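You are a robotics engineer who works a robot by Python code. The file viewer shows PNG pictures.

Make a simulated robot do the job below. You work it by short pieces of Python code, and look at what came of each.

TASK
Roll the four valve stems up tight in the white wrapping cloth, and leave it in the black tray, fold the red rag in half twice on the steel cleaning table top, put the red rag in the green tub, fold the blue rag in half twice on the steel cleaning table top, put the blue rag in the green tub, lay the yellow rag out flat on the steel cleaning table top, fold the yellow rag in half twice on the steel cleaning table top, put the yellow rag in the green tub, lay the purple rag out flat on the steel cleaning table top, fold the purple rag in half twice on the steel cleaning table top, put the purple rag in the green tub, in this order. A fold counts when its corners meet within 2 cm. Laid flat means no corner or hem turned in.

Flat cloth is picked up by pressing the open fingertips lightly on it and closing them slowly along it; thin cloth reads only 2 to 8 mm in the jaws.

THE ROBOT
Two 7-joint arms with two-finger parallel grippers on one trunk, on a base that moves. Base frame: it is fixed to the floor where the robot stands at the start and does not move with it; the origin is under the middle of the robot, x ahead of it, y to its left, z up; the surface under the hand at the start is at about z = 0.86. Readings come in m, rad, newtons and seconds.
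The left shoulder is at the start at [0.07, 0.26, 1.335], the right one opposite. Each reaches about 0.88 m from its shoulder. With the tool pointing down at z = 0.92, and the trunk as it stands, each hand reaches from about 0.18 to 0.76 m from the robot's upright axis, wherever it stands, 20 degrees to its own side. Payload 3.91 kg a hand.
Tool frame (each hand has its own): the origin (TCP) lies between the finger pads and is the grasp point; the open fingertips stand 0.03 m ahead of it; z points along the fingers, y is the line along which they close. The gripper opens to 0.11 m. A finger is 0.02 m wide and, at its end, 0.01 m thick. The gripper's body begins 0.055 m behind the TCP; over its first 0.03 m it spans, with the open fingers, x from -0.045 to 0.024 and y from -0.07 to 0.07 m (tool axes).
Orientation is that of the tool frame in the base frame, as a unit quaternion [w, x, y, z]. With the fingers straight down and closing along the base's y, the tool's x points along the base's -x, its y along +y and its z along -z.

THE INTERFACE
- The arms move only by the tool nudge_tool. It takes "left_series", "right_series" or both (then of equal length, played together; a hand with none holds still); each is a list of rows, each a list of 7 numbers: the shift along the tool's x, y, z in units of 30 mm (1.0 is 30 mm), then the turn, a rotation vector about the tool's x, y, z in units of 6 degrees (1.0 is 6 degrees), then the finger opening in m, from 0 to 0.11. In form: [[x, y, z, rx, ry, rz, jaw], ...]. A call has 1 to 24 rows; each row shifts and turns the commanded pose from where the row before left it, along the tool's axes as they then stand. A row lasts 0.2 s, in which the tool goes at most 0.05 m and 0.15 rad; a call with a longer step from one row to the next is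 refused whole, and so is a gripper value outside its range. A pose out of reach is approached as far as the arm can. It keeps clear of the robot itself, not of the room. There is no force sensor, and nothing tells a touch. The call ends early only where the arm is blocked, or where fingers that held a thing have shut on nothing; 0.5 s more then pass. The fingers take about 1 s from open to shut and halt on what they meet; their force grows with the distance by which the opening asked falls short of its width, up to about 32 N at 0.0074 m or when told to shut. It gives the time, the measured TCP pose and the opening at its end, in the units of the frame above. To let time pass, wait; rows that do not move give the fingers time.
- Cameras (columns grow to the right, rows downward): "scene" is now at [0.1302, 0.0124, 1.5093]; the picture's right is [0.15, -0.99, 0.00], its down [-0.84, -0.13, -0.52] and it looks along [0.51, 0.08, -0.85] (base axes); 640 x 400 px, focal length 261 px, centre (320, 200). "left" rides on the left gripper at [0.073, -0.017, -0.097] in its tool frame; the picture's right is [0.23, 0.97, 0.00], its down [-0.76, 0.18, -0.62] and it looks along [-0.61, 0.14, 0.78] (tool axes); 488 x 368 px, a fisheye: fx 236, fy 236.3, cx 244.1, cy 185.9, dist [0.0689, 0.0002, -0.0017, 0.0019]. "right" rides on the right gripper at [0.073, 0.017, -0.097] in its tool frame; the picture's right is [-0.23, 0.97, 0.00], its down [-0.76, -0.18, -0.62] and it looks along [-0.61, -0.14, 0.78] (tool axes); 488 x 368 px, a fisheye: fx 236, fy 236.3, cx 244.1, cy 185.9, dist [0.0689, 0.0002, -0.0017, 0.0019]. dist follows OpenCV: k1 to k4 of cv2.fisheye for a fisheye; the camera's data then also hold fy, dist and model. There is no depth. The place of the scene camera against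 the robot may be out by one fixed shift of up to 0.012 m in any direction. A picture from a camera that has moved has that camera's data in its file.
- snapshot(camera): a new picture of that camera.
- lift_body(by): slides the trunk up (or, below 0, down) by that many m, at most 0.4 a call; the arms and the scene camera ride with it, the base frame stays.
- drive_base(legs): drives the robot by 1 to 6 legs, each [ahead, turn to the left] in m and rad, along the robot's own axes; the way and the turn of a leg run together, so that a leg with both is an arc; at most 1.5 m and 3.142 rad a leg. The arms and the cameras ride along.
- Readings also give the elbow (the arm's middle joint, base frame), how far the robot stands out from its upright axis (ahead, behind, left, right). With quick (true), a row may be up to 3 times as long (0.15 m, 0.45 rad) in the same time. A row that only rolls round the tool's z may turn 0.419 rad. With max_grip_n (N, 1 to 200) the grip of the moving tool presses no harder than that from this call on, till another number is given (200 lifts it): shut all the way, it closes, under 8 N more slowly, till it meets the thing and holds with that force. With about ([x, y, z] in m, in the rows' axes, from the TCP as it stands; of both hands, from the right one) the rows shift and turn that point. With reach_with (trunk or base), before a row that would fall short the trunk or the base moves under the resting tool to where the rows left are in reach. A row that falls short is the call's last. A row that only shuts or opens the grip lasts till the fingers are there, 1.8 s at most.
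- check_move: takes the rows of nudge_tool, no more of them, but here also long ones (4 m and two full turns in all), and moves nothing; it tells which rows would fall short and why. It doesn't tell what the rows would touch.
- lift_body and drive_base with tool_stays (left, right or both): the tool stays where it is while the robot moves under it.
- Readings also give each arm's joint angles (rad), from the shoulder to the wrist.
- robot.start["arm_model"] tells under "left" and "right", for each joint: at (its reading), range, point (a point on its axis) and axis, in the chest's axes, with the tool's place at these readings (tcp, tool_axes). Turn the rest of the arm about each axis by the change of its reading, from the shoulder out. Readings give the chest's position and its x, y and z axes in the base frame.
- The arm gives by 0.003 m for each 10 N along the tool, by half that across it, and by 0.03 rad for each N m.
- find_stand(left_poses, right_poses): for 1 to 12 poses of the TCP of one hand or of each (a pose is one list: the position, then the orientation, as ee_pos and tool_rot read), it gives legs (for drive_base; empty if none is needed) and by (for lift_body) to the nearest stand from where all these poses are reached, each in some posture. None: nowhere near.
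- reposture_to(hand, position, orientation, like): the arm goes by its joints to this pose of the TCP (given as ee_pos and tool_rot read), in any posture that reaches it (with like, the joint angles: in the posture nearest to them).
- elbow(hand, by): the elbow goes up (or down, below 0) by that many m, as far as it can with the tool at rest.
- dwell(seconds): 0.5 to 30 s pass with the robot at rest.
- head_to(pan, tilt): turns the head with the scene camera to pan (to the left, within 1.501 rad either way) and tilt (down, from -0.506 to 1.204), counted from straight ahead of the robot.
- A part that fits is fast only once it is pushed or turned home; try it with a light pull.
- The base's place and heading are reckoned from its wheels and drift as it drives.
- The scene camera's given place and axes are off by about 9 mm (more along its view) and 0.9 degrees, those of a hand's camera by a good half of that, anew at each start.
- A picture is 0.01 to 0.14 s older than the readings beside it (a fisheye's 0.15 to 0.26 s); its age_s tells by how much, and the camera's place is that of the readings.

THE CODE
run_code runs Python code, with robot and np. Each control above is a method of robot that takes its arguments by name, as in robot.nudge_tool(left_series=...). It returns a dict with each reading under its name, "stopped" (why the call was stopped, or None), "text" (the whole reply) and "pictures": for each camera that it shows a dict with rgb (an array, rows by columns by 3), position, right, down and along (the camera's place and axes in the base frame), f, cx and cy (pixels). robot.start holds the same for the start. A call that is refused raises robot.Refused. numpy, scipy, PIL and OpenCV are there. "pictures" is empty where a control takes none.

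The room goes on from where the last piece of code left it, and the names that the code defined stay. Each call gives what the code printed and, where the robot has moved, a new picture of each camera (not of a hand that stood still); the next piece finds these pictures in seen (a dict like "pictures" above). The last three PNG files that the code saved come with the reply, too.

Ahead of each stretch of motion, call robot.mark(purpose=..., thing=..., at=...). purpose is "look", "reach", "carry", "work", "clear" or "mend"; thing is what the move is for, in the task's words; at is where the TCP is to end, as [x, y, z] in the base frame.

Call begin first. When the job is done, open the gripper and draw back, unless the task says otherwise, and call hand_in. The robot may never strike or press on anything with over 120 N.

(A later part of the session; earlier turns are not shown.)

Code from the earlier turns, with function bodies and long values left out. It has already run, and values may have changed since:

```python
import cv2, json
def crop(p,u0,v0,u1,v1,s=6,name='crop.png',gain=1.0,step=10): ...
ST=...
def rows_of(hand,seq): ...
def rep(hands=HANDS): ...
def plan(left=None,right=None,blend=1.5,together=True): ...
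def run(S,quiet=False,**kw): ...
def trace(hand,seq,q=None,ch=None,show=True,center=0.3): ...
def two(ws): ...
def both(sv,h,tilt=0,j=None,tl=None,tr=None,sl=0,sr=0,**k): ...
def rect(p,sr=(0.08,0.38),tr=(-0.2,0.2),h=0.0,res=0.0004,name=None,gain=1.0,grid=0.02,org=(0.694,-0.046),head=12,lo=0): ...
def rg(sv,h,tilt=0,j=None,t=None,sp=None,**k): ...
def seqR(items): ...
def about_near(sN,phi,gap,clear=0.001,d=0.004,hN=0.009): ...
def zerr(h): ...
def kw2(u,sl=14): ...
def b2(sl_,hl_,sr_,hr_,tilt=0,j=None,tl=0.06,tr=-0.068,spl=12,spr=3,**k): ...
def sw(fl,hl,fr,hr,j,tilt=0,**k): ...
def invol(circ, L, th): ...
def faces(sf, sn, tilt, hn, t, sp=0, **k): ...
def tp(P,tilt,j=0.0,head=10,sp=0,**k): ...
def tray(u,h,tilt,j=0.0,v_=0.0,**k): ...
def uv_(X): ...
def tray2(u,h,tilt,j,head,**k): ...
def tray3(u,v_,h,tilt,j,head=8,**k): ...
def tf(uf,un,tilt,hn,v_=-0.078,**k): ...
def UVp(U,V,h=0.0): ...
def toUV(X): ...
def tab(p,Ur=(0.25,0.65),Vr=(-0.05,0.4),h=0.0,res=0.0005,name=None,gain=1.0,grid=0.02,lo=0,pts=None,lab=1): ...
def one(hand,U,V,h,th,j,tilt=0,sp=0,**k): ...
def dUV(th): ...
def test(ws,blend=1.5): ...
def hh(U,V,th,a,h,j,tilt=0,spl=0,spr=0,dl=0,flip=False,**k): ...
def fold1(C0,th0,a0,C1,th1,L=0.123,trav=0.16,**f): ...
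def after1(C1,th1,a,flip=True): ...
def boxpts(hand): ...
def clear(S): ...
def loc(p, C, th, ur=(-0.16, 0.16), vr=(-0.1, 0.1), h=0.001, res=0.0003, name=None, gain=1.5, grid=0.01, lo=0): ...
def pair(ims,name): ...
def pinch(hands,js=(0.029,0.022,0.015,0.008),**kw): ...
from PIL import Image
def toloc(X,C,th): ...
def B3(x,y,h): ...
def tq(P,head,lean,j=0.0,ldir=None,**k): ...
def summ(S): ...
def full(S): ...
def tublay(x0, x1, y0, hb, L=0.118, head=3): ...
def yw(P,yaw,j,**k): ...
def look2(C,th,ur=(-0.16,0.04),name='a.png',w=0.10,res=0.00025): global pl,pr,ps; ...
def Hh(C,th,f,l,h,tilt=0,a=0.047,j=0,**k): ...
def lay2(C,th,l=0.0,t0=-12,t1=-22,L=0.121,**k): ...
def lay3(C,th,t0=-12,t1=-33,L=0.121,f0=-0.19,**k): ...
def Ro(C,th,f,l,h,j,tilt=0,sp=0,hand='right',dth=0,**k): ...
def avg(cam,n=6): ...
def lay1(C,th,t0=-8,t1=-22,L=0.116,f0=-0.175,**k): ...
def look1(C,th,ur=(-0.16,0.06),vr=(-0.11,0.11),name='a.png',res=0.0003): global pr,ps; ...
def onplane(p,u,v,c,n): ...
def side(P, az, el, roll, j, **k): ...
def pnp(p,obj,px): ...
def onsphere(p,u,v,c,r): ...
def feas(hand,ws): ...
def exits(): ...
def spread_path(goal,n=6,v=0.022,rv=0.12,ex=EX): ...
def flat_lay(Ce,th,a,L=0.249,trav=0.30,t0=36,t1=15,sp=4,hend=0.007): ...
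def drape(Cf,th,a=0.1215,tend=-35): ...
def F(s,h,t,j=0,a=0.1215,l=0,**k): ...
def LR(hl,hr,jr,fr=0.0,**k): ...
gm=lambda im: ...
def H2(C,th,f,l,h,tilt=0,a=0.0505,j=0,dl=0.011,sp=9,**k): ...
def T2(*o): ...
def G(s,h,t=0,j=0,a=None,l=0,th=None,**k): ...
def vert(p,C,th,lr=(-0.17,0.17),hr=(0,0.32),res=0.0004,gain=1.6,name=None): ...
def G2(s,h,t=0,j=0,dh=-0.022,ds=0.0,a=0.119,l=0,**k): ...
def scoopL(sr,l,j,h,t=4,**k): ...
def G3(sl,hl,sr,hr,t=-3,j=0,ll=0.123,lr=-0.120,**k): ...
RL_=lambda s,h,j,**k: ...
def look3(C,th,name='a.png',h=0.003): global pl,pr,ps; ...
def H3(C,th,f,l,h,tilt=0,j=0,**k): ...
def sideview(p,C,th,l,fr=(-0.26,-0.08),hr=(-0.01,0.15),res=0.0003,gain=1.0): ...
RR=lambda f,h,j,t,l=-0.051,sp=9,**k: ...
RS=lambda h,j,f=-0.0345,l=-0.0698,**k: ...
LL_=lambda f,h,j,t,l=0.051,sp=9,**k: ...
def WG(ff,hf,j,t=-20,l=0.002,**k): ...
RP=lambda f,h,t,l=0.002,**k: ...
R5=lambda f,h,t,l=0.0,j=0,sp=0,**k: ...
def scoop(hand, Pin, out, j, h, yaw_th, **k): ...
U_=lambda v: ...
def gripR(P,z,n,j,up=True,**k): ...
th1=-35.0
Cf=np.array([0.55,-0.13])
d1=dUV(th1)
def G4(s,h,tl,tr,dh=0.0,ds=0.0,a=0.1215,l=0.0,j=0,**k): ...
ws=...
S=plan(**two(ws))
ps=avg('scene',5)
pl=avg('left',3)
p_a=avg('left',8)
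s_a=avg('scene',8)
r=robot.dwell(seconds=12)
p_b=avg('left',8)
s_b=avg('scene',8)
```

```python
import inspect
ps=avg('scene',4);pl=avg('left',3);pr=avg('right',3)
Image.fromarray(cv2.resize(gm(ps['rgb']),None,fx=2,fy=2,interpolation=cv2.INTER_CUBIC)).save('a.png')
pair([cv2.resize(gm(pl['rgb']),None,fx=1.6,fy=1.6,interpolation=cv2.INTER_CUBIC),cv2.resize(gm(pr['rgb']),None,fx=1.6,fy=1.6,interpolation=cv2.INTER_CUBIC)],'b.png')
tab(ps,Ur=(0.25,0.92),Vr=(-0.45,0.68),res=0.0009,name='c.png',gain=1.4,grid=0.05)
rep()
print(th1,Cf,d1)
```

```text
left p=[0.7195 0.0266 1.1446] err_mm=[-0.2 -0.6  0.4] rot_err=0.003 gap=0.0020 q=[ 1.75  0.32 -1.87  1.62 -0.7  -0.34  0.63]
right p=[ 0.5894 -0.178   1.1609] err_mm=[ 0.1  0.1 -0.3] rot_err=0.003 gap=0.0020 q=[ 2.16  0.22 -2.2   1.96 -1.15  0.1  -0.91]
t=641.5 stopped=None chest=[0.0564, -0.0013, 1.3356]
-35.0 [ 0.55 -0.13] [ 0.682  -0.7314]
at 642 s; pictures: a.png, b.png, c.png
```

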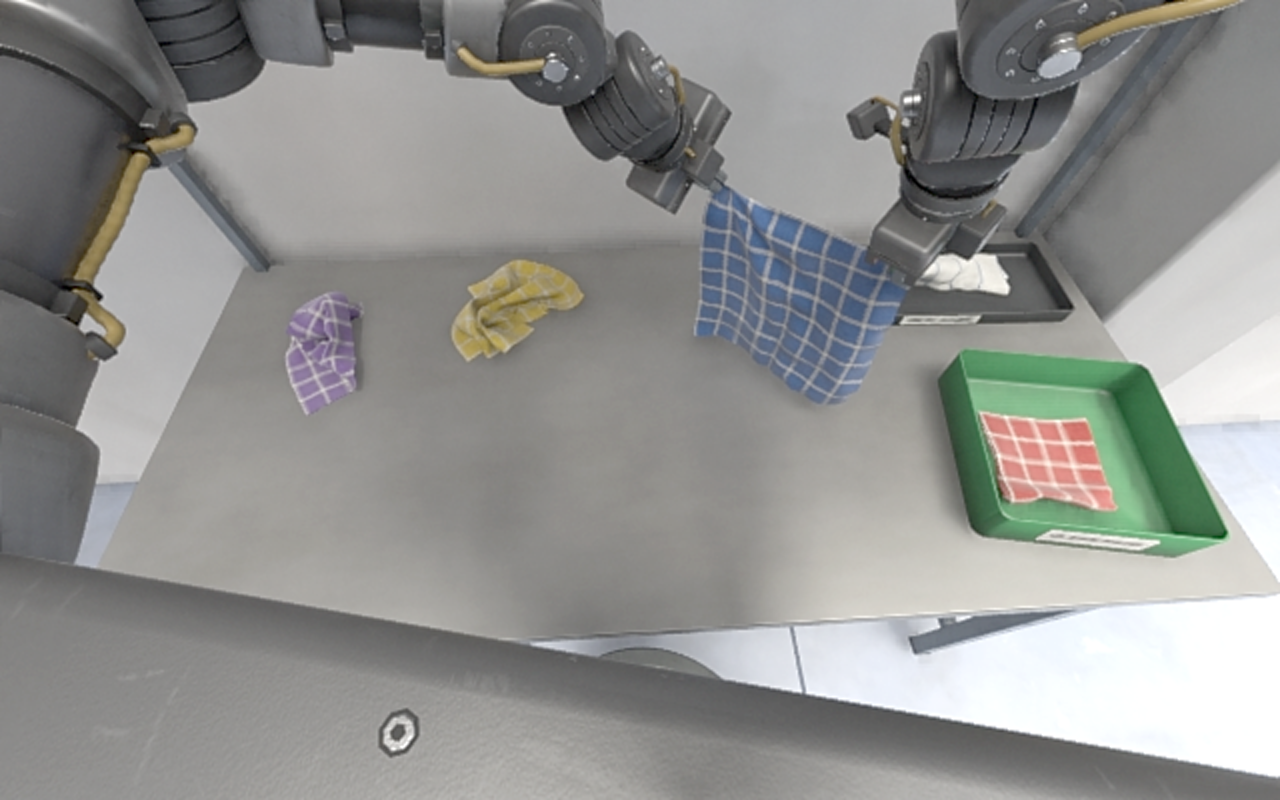

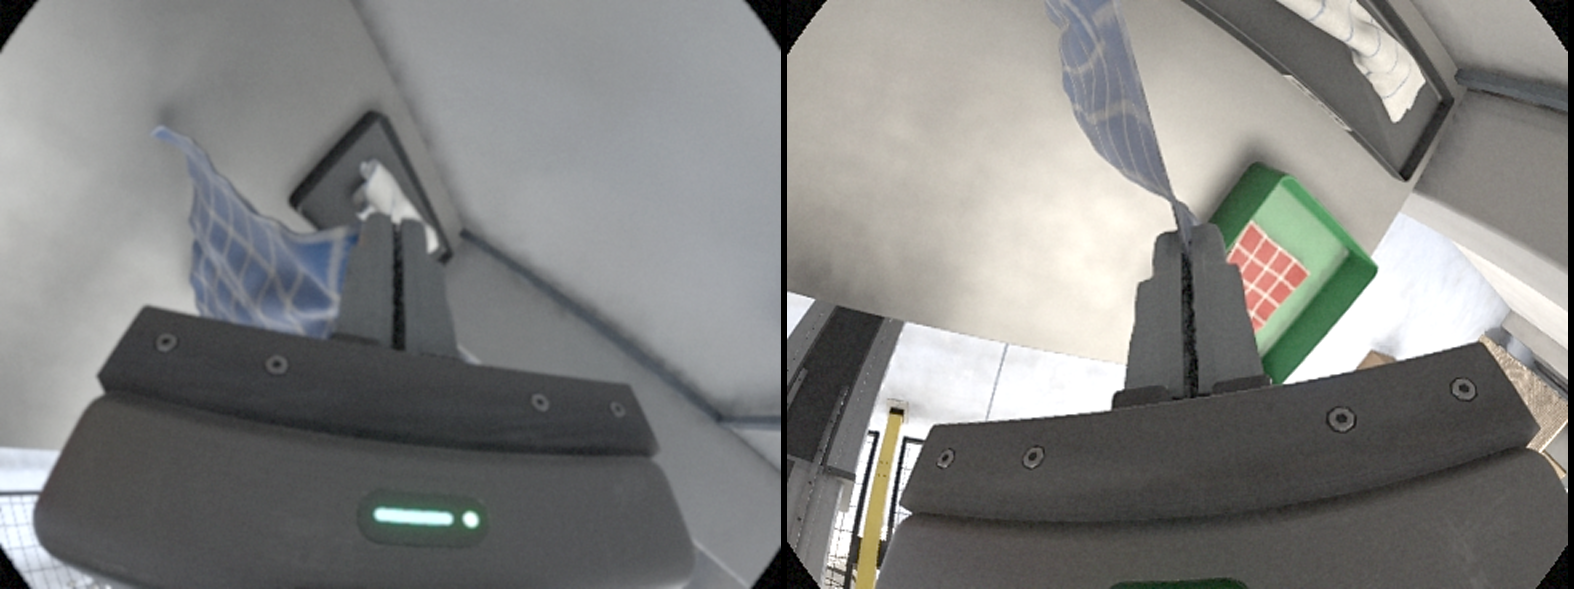

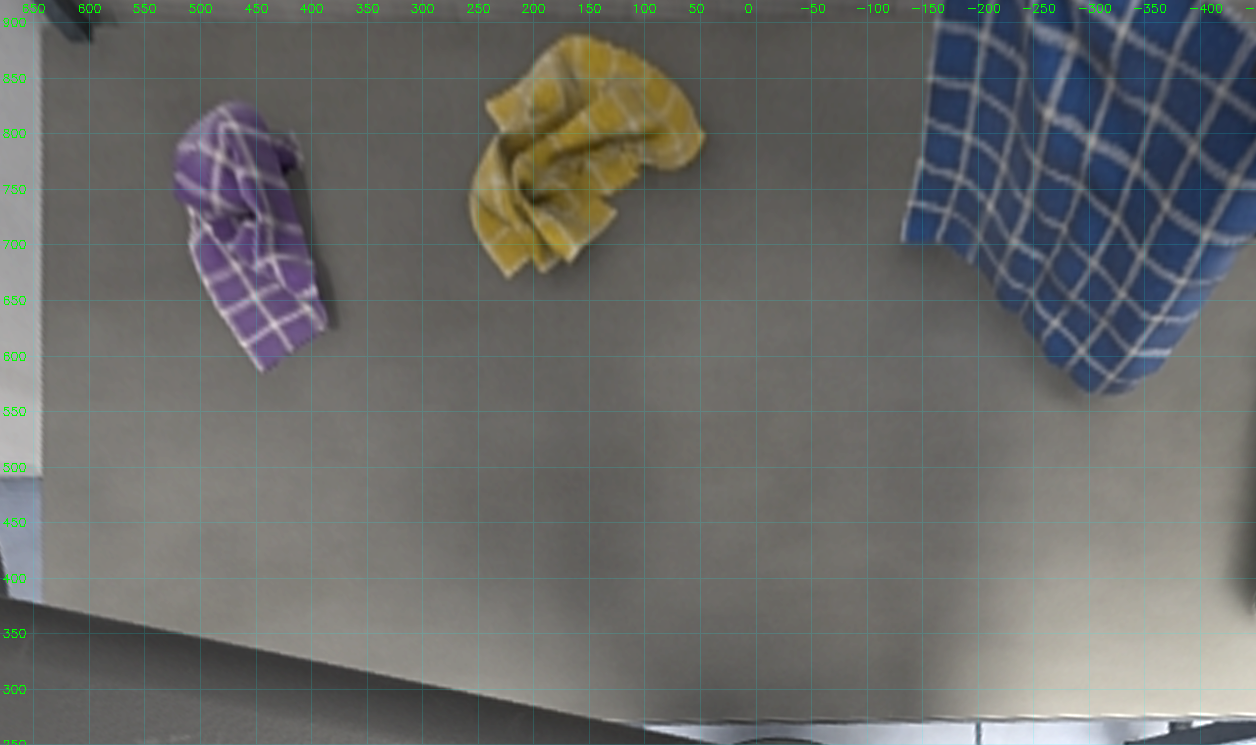

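```python
ps=avg('scene',10)
p2=dict(ps);p2['rgb']=gm(ps['rgb'])
crop(p2,335,80,465,215,s=8,name='a.png')
crop(ps,465,170,620,285,s=8,name='b.png',gain=1.3)
p3=dict(pl);p3['rgb']=gm(pl['rgb'])
crop(p3,80,60,280,220,s=6,name='c.png')
```

```text
at 642 s; pictures: a.png, b.png, c.png
```

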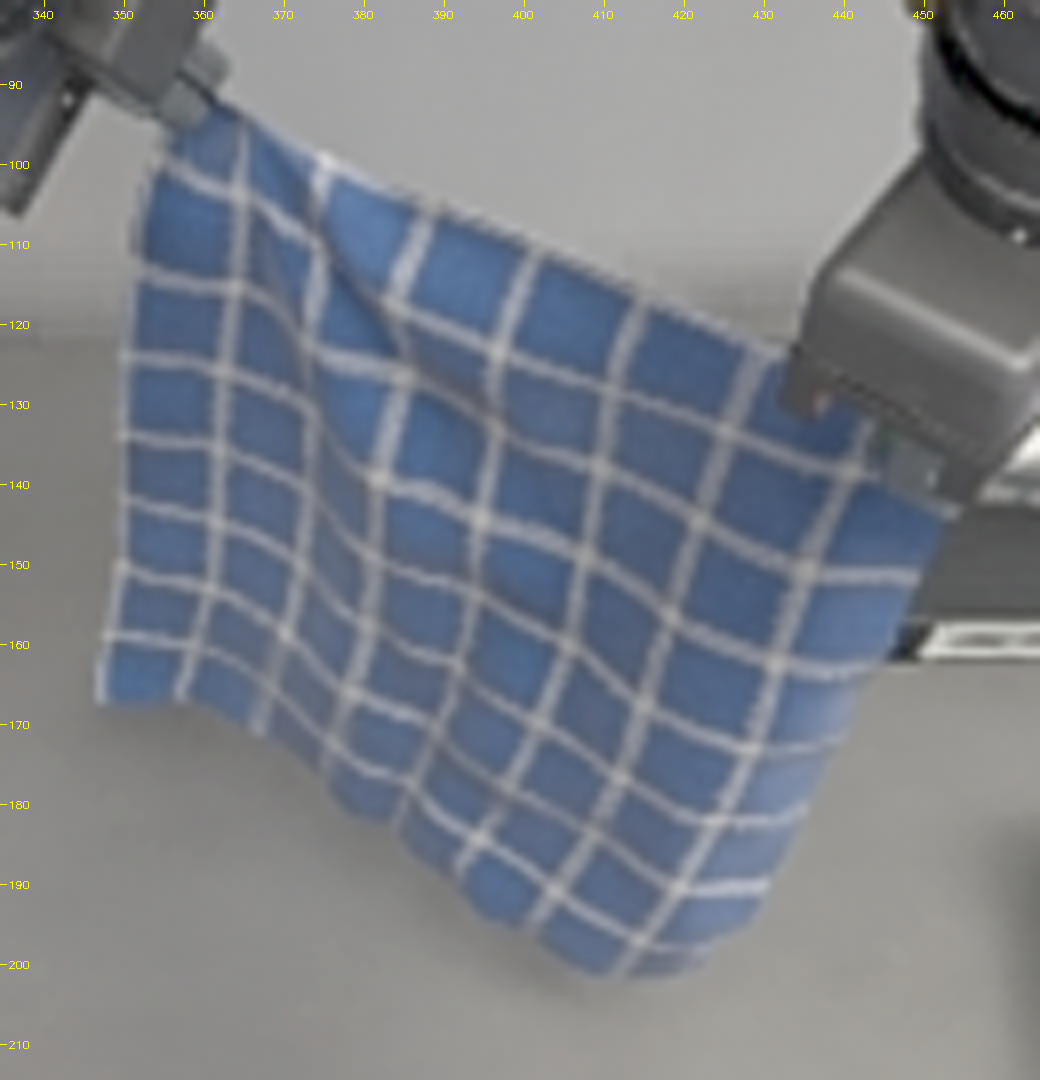

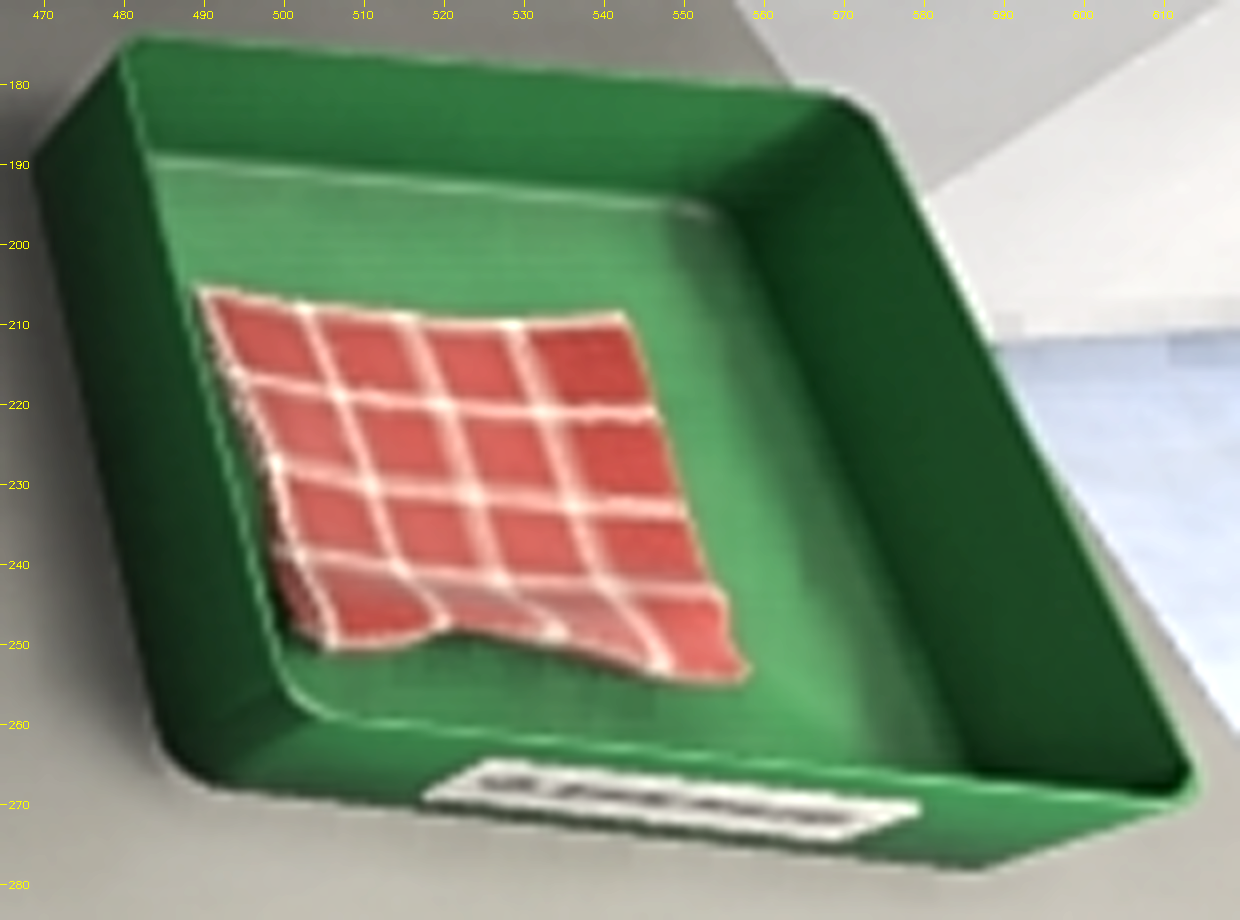

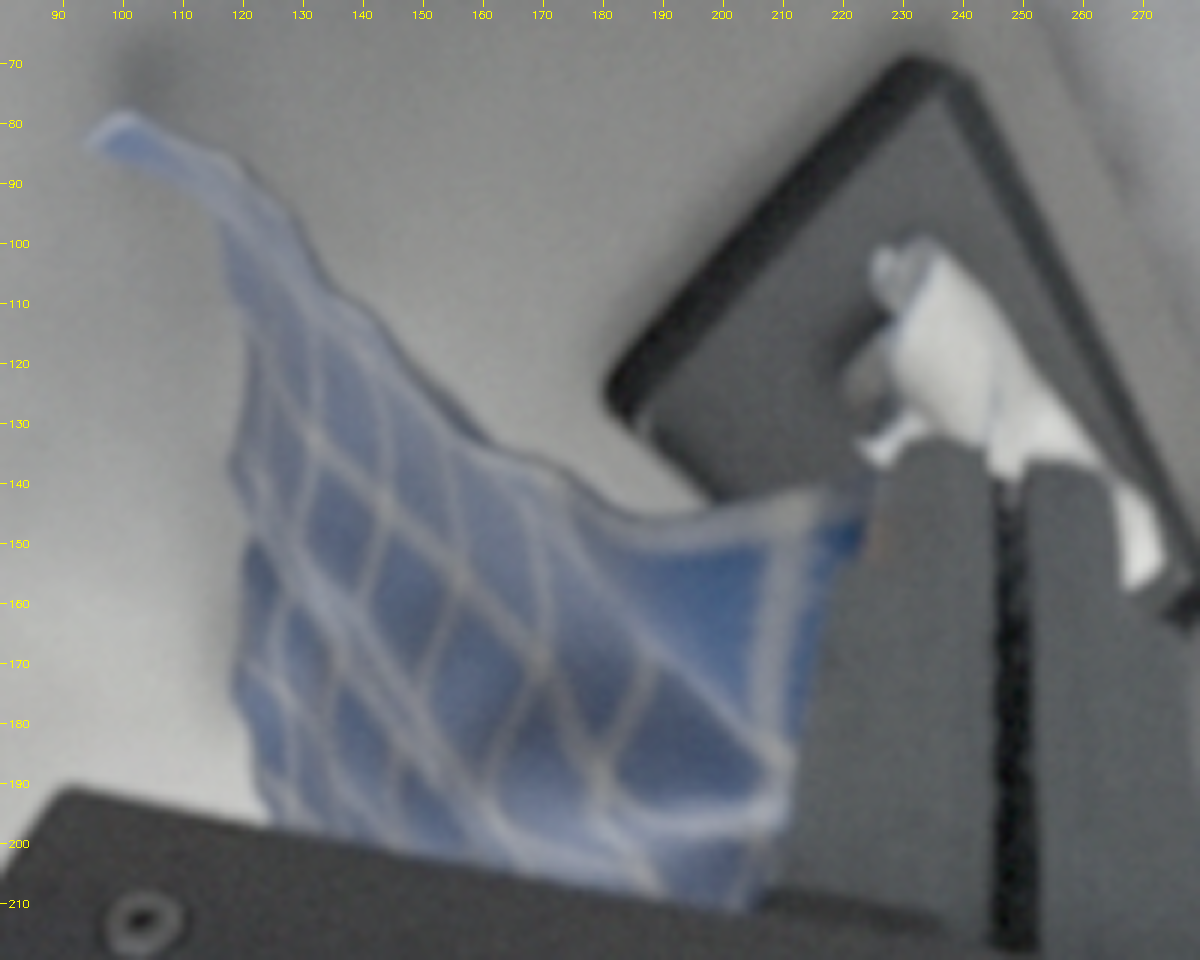

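```python
import time
def arm_filter(rows,T=2.2,dt=0.001,tau=0.1):
    # rows: list of (s,h) at 0.2 s spacing, first is the start
    rows=np.array(rows);t=np.arange(0,T,dt);tr=np.arange(len(rows))*0.2
    u=np.stack([np.interp(t-0.05,tr,rows[:,i]) for i in range(2)],1)
    for k in range(2):
        y=u.copy()
        for i in range(1,len(t)): y[i]=y[i-1]+(u[i]-y[i-1])*dt/tau
        u=y
    return t,u
def simchain(rows,damp=1.0,c=0.018,mu=0.5,crease=100,L=0.24,N=16,T=2.0,tau=0.1,dt=0.0002,snap=0.05):
    t,u=arm_filter(rows,T,0.001,tau);ds=L/N;m=ds;EI=9.81*c**3;ks=3000/ds*0.01
    x=np.stack([np.full(N+1,u[0,0]),u[0,1]-ds*np.arange(N+1)],1);v=np.zeros_like(x)
    r0=np.zeros(N-1);r0[-2]=-np.radians(crease)*0.7;r0[-1]=-np.radians(crease)*0.3
    out=[];n0=int(0.8/dt);mm=np.full(N+1,m);mm[-1]=m/2
    for it in range(-n0,int(T/dt)-6):
        tt=max(it,0)*dt;i=int(tt/0.001);f=tt/0.001-i;x[0]=u[i]*(1-f)+u[i+1]*f;v[0]=(u[i+1]-u[i])/0.001*(it>0)
        e=np.diff(x,axis=0);l=np.linalg.norm(e,axis=1);d=e/l[:,None];n=np.stack([-d[:,1],d[:,0]],1)
        dv=np.diff(v,axis=0);F=np.zeros_like(x);fs=(ks*1000*(l-ds)+8*(dv*d).sum(1))[:,None]*d
        F[:-1]+=fs;F[1:]-=fs
        a=np.arctan2(d[:-1,0]*d[1:,1]-d[:-1,1]*d[1:,0],(d[:-1]*d[1:]).sum(1));w=(dv*n).sum(1)/l
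        M=EI/ds*((a-r0)+0.01*np.diff(w));Ms=np.zeros(N);Ms[1:]-=M;Ms[:-1]+=M;fb=(Ms/l)[:,None]*n
        F[1:]+=fb;F[:-1]-=fb
        v+=dt*(F/mm[:,None]+np.array([0,-9.81])-(damp if it>0 else 12)*v)
        hitm=x[:,1]+v[:,1]*dt<0
        if hitm.any():
            jn=np.maximum(-x[hitm,1]/dt-v[hitm,1],0);v[hitm,1]+=jn;v[hitm,0]-=np.clip(v[hitm,0],-mu*jn,mu*jn)
        x+=v*dt
        if it>=0 and it%int(snap/dt)==0: out.append(x.copy())
    return np.array(out)
def drawsim(outs,name,cols=3):
    ims=[]
    for o in outs:
        im=np.full((300,440,3),255,np.uint8);P=lambda q:np.stack([(q[:,0]+0.2)*850,290-q[:,1]*850],1).astype(np.int32)
        cv2.line(im,(0,290),(440,290),(0,0,0),1)
        for i,q in enumerate(o):
            f=i/(len(o)-1);cv2.polylines(im,[P(q)],False,(int(255*f),int(180*np.sin(np.pi*f)),int(255*(1-f))),2 if i in(0,len(o)-1) else 1,cv2.LINE_AA)
        ims.append(im)
    while len(ims)%cols: ims.append(ims[0]*0)
    Image.fromarray(np.vstack([np.hstack(ims[i:i+cols]) for i in range(0,len(ims),cols)])).save(name)
t0=time.time()
A=[(0.125,0.262),(0.02,0.235),(-0.08,0.17),(-0.128,0.125)]
Bq=[(0.125,0.262),(0.07,0.28),(0.015,0.29),(0.07,0.28),(0.135,0.26),(0.04,0.19),(-0.06,0.14),(-0.12,0.12)]
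outs=[simchain(r,damp=d,T=T) for r,T in((A,1.3),(Bq,2.0)) for d in(0.7,2.5,6)]
drawsim(outs,'a.png');print(time.time()-t0)
```

```text
numpy/linalg/_linalg.py:2828: RuntimeWarning: overflow encountered in multiply
  s = (x.conj() * x).real
code285:19: RuntimeWarning: invalid value encountered in multiply
  dv=np.diff(v,axis=0);F=np.zeros_like(x);fs=(ks*1000*(l-ds)+8*(dv*d).sum(1))[:,None]*d
code285:34: RuntimeWarning: invalid value encountered in cast
  im=np.full((300,440,3),255,np.uint8);P=lambda q:np.stack([(q[:,0]+0.2)*850,290-q[:,1]*850],1).astype(np.int32)
3.6528804302215576
at 642 s; pictures: a.png
```

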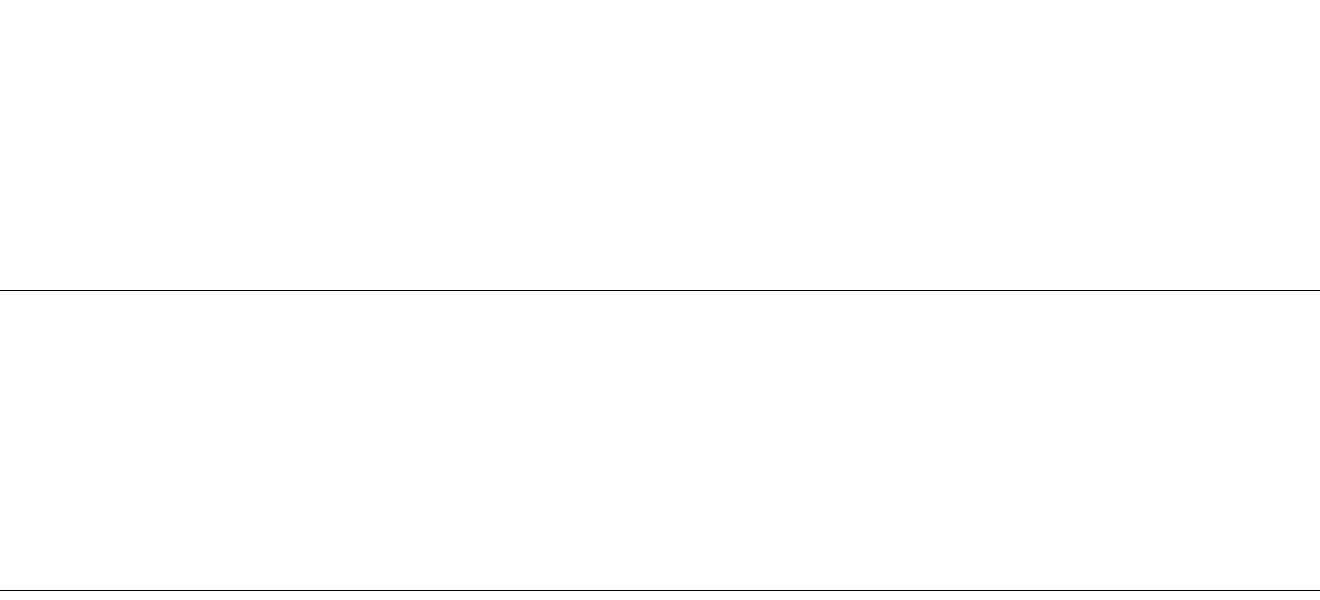

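```python
src=inspect.getsource(simchain).replace('ks*1000*','2e4*');exec(src)
rA=[(0.125,0.262),(0.02,0.235),(-0.08,0.17),(-0.128,0.125)]
rB=[(0.125,0.262),(0.07,0.28),(0.015,0.29),(0.07,0.28),(0.135,0.26),(0.04,0.19),(-0.06,0.14),(-0.12,0.12)]
outs=[simchain(r,damp=d,T=T) for r,T in((rA,1.3),(rB,2.0)) for d in(0.7,2.5,6)]
drawsim(outs,'a.png')
```

```text
at 642 s; pictures: a.png
```

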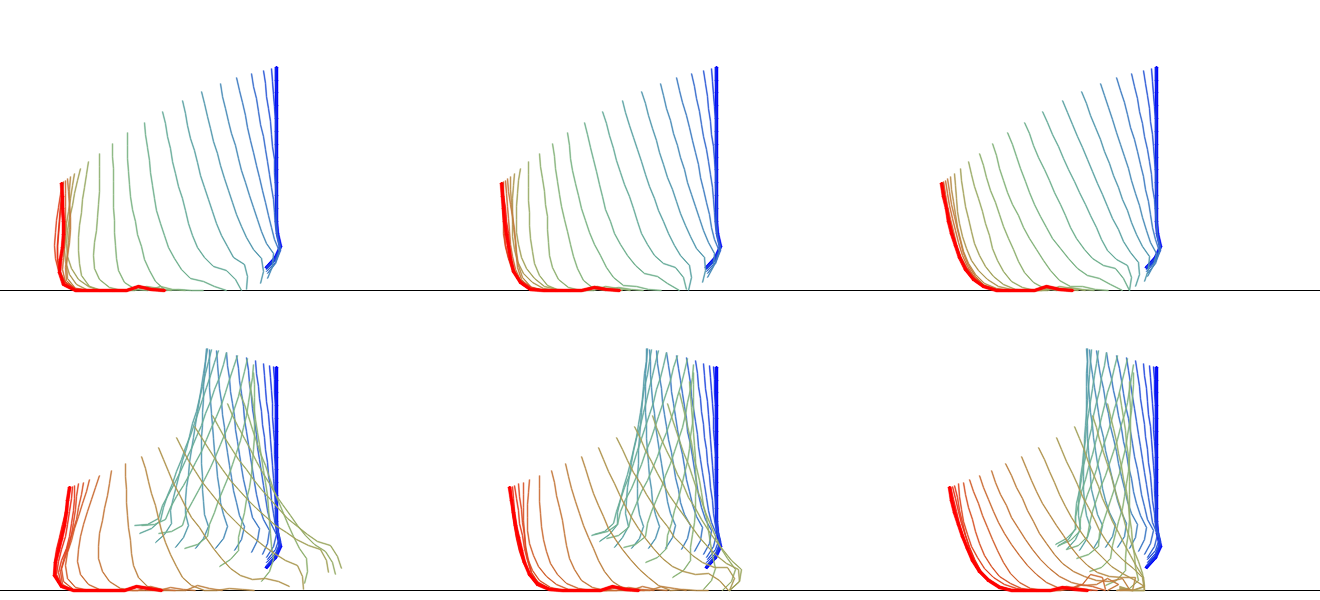

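```python
def okres(o):
    q=o[-1];return q[-1,0]-q[-3,0]>0.02
rS=[(0.125-0.25*f,0.262-0.14*f**1.5) for f in np.linspace(0,1,14)]
cands={'slow':rS,'A':rA,
 'A2':[(0.125,0.262),(0.0,0.215),(-0.10,0.15),(-0.128,0.12)],
 'A3':[(0.125,0.262),(0.0,0.24),(-0.11,0.16),(-0.14,0.12)],
 'A4':[(0.125,0.262),(0.02,0.20),(-0.08,0.135),(-0.128,0.12)],
 'C':[(0.125,0.262),(0.05,0.285),(-0.02,0.30),(0.06,0.30),(0.135,0.28),(0.02,0.23),(-0.09,0.16),(-0.128,0.12)],
 'C2':[(0.125,0.262),(0.05,0.285),(-0.02,0.30),(0.06,0.30),(0.135,0.28),(0.03,0.26),(-0.07,0.18),(-0.128,0.12)]}
t_=time.time()
for k,r in cands.items():
    row=[]
    for cr,cc in((100,0.018),(135,0.018),(100,0.026)):
        for dm in(1,4):
            o=simchain(r,damp=dm,T=len(r)*0.2+0.5,crease=cr,c=cc,dt=0.00025);row.append(int(okres(o)))
            if k=='slow' and dm==1: e_=o[0][-1]-o[0][-3];print('flap',np.degrees(np.arctan2(-e_[0],-e_[1])).round())
    print(k,row,round(time.time()-t_))
```

```text
flap 33.0
flap 47.0
flap 52.0
slow [0, 0, 0, 0, 1, 1] 6
A [1, 1, 0, 0, 1, 1] 8
A2 [1, 1, 1, 1, 1, 1] 11
A3 [1, 1, 1, 1, 1, 1] 14
A4 [1, 1, 0, 0, 1, 1] 17
C [1, 1, 1, 1, 1, 1] 20
C2 [1, 1, 1, 1, 1, 1] 24
at 642 s; pictures: none, as the robot has not moved
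```

```python
cands['A5']=[(0.125,0.262),(-0.015,0.235),(-0.12,0.15),(-0.135,0.12)]
cands['C3']=[(0.125,0.262),(0.04,0.285),(-0.04,0.30),(0.05,0.30),(0.135,0.28),(0.01,0.25),(-0.10,0.17),(-0.128,0.12)]
for k in('A2','A3','A5','C','C2','C3'):
    r=cands[k];row=[]
    for cr,cc in((125,0.028),(150,0.026),(165,0.02)):
        for dm,ta in((1,0.1),(4,0.1),(1,0.06)):
            o=simchain(r,damp=dm,T=len(r)*0.2+0.5,crease=cr,c=cc,dt=0.00025,tau=ta);row.append(int(okres(o)))
            if k=='A2' and dm==4: e_=o[0][-1]-o[0][-3];print('flap',np.degrees(np.arctan2(-e_[0],-e_[1])).round())
    print(k,row)
outs=[simchain(cands[k],damp=d,T=len(cands[k])*0.2+0.5,crease=125,c=0.026,tau=ta) for k in('A3','C2','C3') for d,ta in((0.7,0.06),(1,0.1),(4,0.1))]
drawsim(outs,'a.png')
```

```text
flap 72.0
flap 85.0
flap 70.0
A2 [0, 0, 0, 0, 0, 0, 0, 0, 1]
A3 [0, 0, 0, 0, 0, 0, 0, 0, 0]
A5 [0, 0, 0, 0, 0, 0, 0, 0, 0]
C [1, 0, 1, 0, 0, 1, 0, 0, 1]
C2 [1, 0, 1, 0, 0, 1, 1, 0, 0]
C3 [1, 0, 1, 1, 0, 1, 1, 0, 0]
at 642 s; pictures: a.png
```

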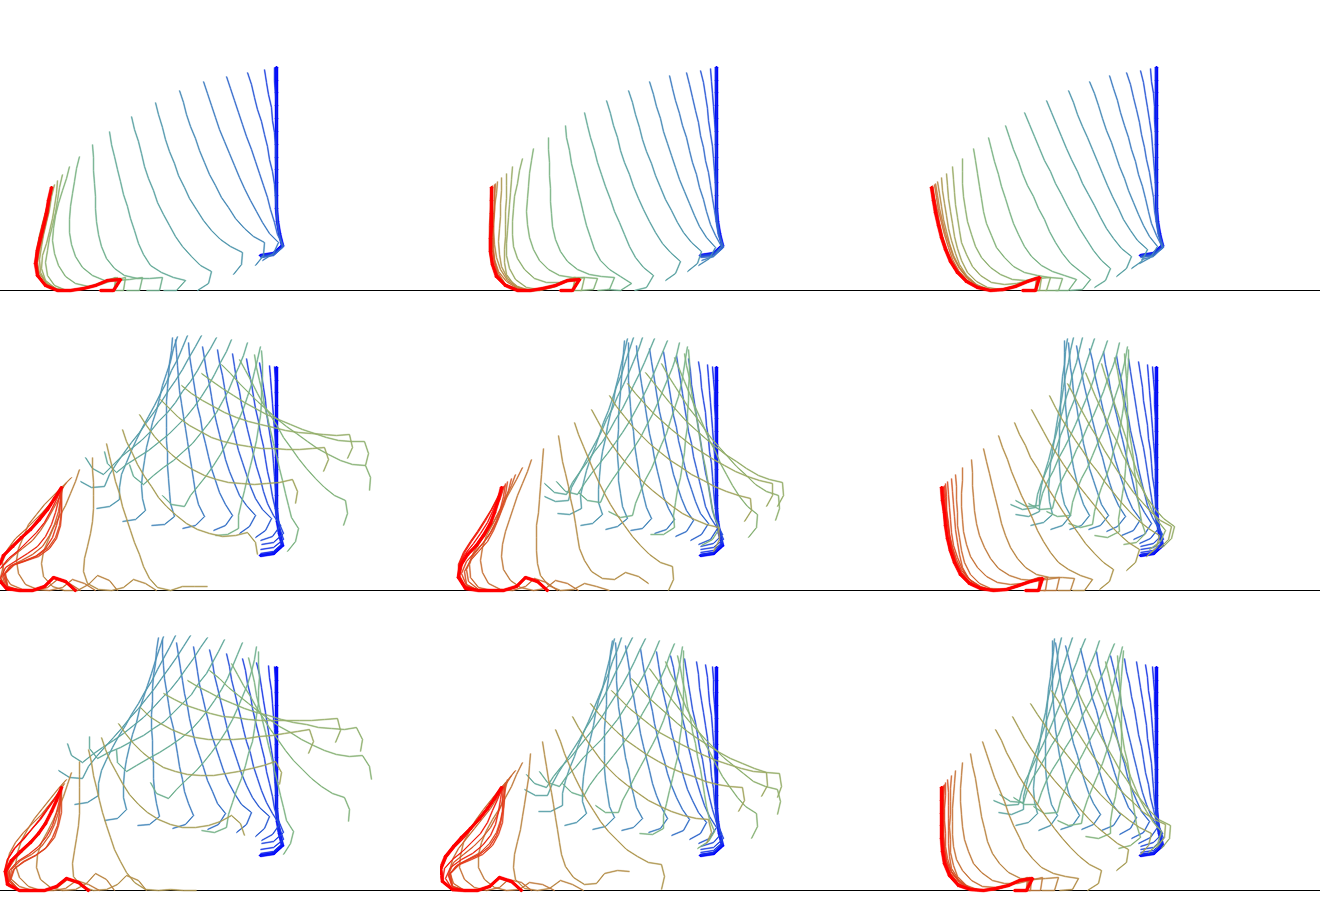

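```python
pre=[(0.125,0.262),(0.05,0.285),(-0.025,0.295),(0.055,0.295),(0.135,0.275)]
c2={'D1':pre+[(0.04,0.20),(-0.05,0.135),(-0.09,0.115)],
    'D2':pre+[(0.03,0.22),(-0.06,0.13),(-0.09,0.11)],
    'D3':pre+[(0.06,0.21),(-0.03,0.13),(-0.08,0.11)],
    'D4':pre+[(0.10,0.24),(0.0,0.15),(-0.08,0.11)]}
outs=[]
for k,r in c2.items():
    row=[]
    for cr,cc in((110,0.022),(125,0.027)):
        for dm,ta in((0.7,0.06),(1,0.1),(2.5,0.1),(4,0.08)):
            o=simchain(r,damp=dm,T=len(r)*0.2+0.6,crease=cr,c=cc,dt=0.00025,tau=ta);row.append((int(okres(o)),int(o[-1][-1,0]*1000)))
            if cr==125 and dm<3: outs.append(o[12:])
    print(k,row)
drawsim(outs,'a.png')
```

```text
D1 [(1, -23), (1, 12), (1, 54), (1, 68), (1, -22), (1, 13), (1, 56), (1, 67)]
D2 [(1, -14), (1, 0), (1, 49), (1, 64), (1, -20), (1, 3), (1, 45), (1, 60)]
D3 [(1, 1), (1, 35), (1, 76), (1, 87), (1, 3), (1, 36), (1, 75), (1, 86)]
D4 [(1, -4), (1, 26), (1, 70), (1, 80), (1, -9), (1, 30), (1, 72), (0, 40)]
at 642 s; pictures: a.png
```

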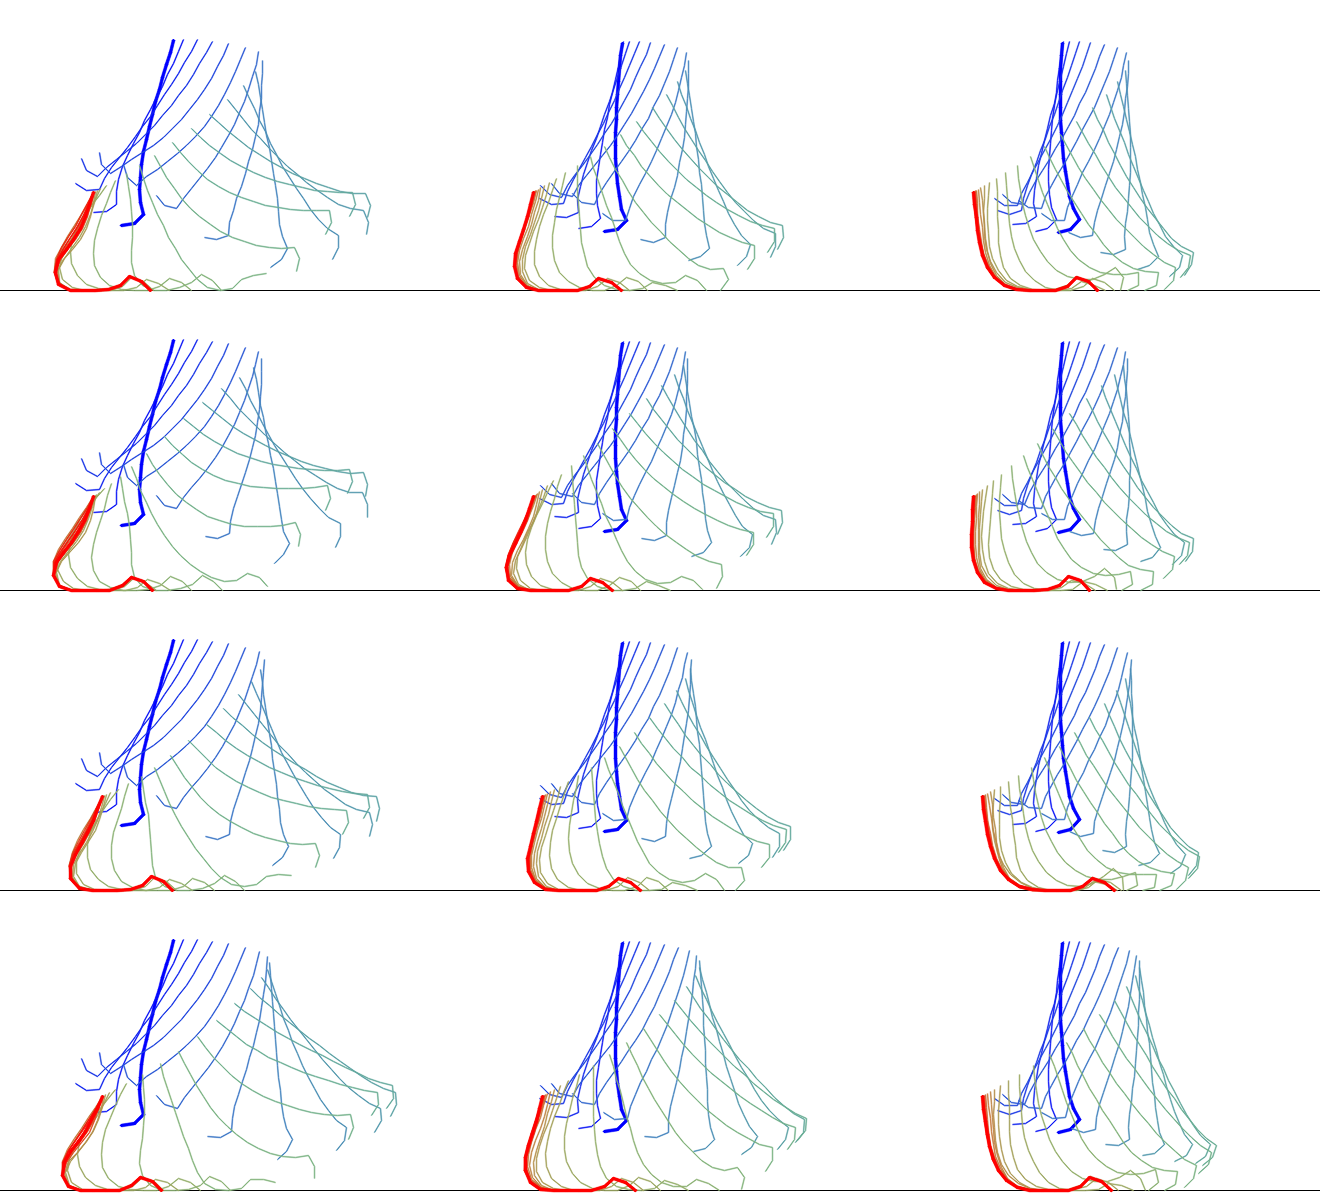

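```python
fl=[(0.05,0.285,38,16,0.1195),(-0.025,0.295,33,13,0.1185),(0.055,0.295,39,16,0.1185),(0.130,0.275,45,20,0.1185),(0.047,0.205,35,16,0.1185),(-0.042,0.133,23,9,0.1195),(-0.087,0.113,17,6,0.1215)]
ws=[G4(s,h+0.009,tl,tr,dh=-0.009,a=a) for s,h,tl,tr,a in fl]
S={h:[(w[i]['p'],w[i]['R'],0.0) for w in ws] for i,h in enumerate(('left','right'))}
np.set_printoptions(precision=2,suppress=True,linewidth=150)
trace('left',S['left']);trace('right',S['right']);print(clear(S))
for h in S: print(np.round(np.array(rows_of(h,S[h])),2))
try: print(robot.check_move(left_series=rows_of('left',S['left']),right_series=rows_of('right',S['right']))['text'][:600])
except Exception as e: print(e)
np.set_printoptions(precision=4)
```

```text
[[ 1.81  0.42 -1.76  1.85 -0.96 -0.29  0.78  0.26  0.  ]
 [ 1.93  0.51 -1.81  2.08 -1.03 -0.23  0.94  0.23  0.  ]
 [ 1.82  0.42 -1.75  1.84 -0.96 -0.29  0.78  0.24  0.  ]
 [ 1.65  0.33 -1.64  1.59 -0.87 -0.39  0.54  0.25  0.  ]
 [ 1.61  0.41 -1.71  1.78 -0.97 -0.4   0.66  0.19  0.  ]
 [ 1.59  0.45 -1.85  1.92 -1.02 -0.37  0.77  0.14  0.  ]
 [ 1.61  0.47 -1.93  1.98 -1.04 -0.33  0.83  0.08  0.  ]]
[[ 2.24  0.17 -2.1   2.1  -1.14  0.21 -0.71  0.2   0.  ]
 [ 2.28  0.09 -1.98  2.21 -1.1   0.28 -0.49  0.22  0.  ]
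 [ 2.26  0.18 -2.1   2.08 -1.14  0.23 -0.74  0.25  0.  ]
 [ 2.18  0.23 -2.19  1.93 -1.16  0.13 -0.94  0.2   0.  ]
 [ 2.05  0.13 -2.15  2.09 -1.13  0.01 -0.66  0.27  0.  ]
 [ 1.86  0.01 -2.11  2.15 -1.11 -0.1  -0.47  0.19  0.  ]
 [ 1.8  -0.05 -2.09  2.18 -1.1  -0.14 -0.38  0.09  0.  ]]
[0.1 0.1 0.1 0.1 0.1 0.1 0.1]
[[-0.07 -1.1  -2.3   1.17  0.   -0.    0.  ]
 [-0.03 -1.68 -1.8   0.83  0.    0.    0.  ]
 [ 0.    2.13  1.46 -1.    0.   -0.    0.  ]
 [ 0.    1.42  2.1  -1.   -0.    0.    0.  ]
 [-0.   -3.43 -0.29  1.67  0.    0.    0.  ]
 [ 0.03 -3.6   0.29  2.   -0.    0.    0.  ]
 [ 0.07 -1.54  0.03  1.    0.   -0.    0.  ]]
[[ 0.07 -2.03 -1.54  0.67  0.   -0.    0.  ]
 [ 0.03 -2.26 -1.01  0.5  -0.   -0.    0.  ]
 [ 0.    2.55  0.6  -0.5   0.    0.    0.  ]
 [ 0.    2.15  1.33 -0.67 -0.   -0.    0.  ]
 [ 0.   -3.33  1.25  0.67  0.    0.    0.  ]
 [-0.03 -3.39  1.5   1.17  0.   -0.    0.  ]
 [-0.07 -1.53  0.43  0.5   0.   -0.    0.  ]]
every row is in reach
at 642 s; pictures: scene
```

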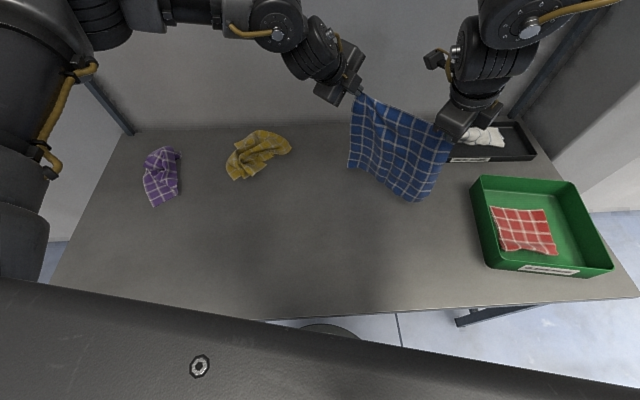

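```python
robot.mark(purpose='mend',thing='blue rag',at=[float(x) for x in S['right'][-1][0]])
t_=ST['rd']['time'];r=run(S,quick=True);print(r['time']-t_);print(r['text'][:300])
look2(Cf,th1,ur=(-0.16,0.13),w=0.16,res=0.0004)
```

```text
left p=[0.5573 0.1395 1.003 ] err_mm=[ 1.1 -2.2  0.3] rot_err=0.003 gap=0.0020 q=[ 1.68  0.44 -2.04  1.98 -0.95 -0.3   0.85]
right p=[ 0.4227 -0.0625  1.0119] err_mm=[ 1.2 -1.9 -0.9] rot_err=0.003 gap=0.0020 q=[ 1.83 -0.06 -2.14  2.18 -1.04 -0.13 -0.38]
t=644.1 stopped=None chest=[0.0557, -0.0009, 1.3357]
2.6000000000000227
time: 644.1
left_ee_pos: [0.5573, 0.1395, 1.003]
left_tool_rot: [0.132, 0.878, 0.456, 0.068]
left_finger_gap: 0.002
left_joint angles: [1.676, 0.435, -2.04, 1.981, -0.948, -0.304, 0.852]
left_elbow: [0.478, 0.395, 1.359]
right_ee_pos: [0.4227, -0.0625, 1.0119]
right_tool_rot: [0.047, 0.885, 0.462, 0
at 644 s; pictures: scene, right, left, a.png
```

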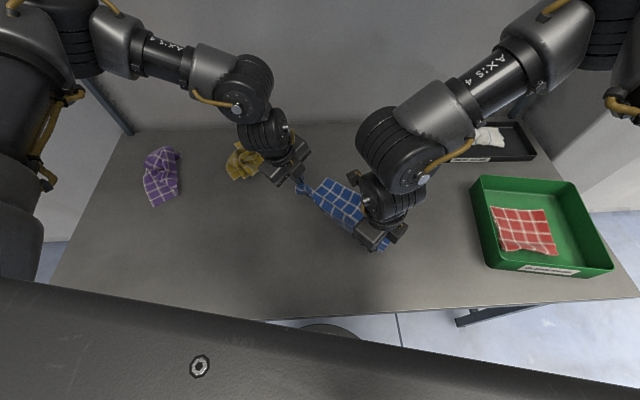

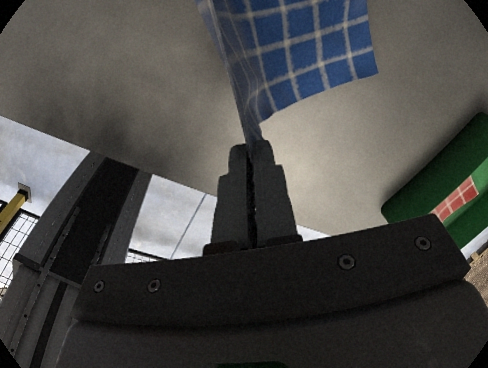

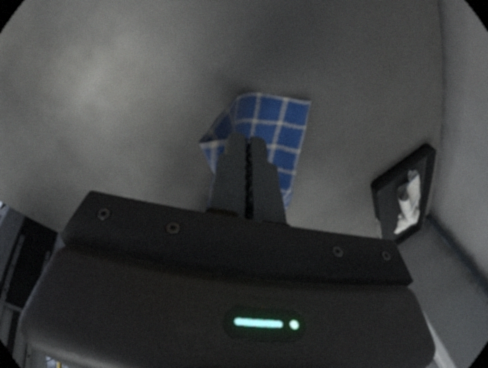

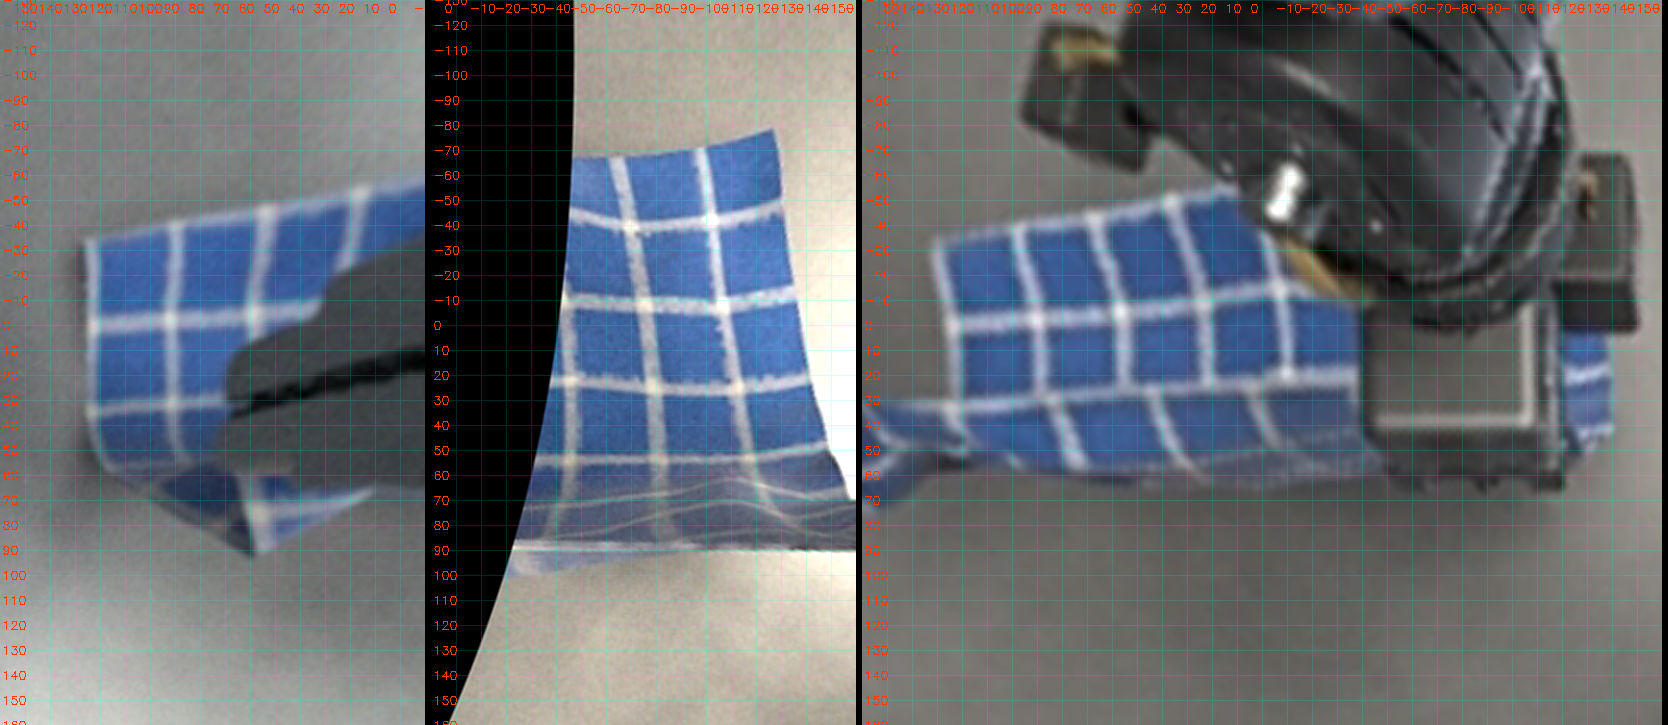

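```python
ps=avg('scene',6);pl=avg('left',4)
p2=dict(ps);p2['rgb']=gm(ps['rgb']);a_=crop(p2,275,160,375,240,s=9,name=None)
p3=dict(pl);p3['rgb']=gm(pl['rgb']);b_=crop(p3,185,80,325,215,s=6,name=None)
pair([a_,b_],'a.png')
```

```text
at 644 s; pictures: a.png
```

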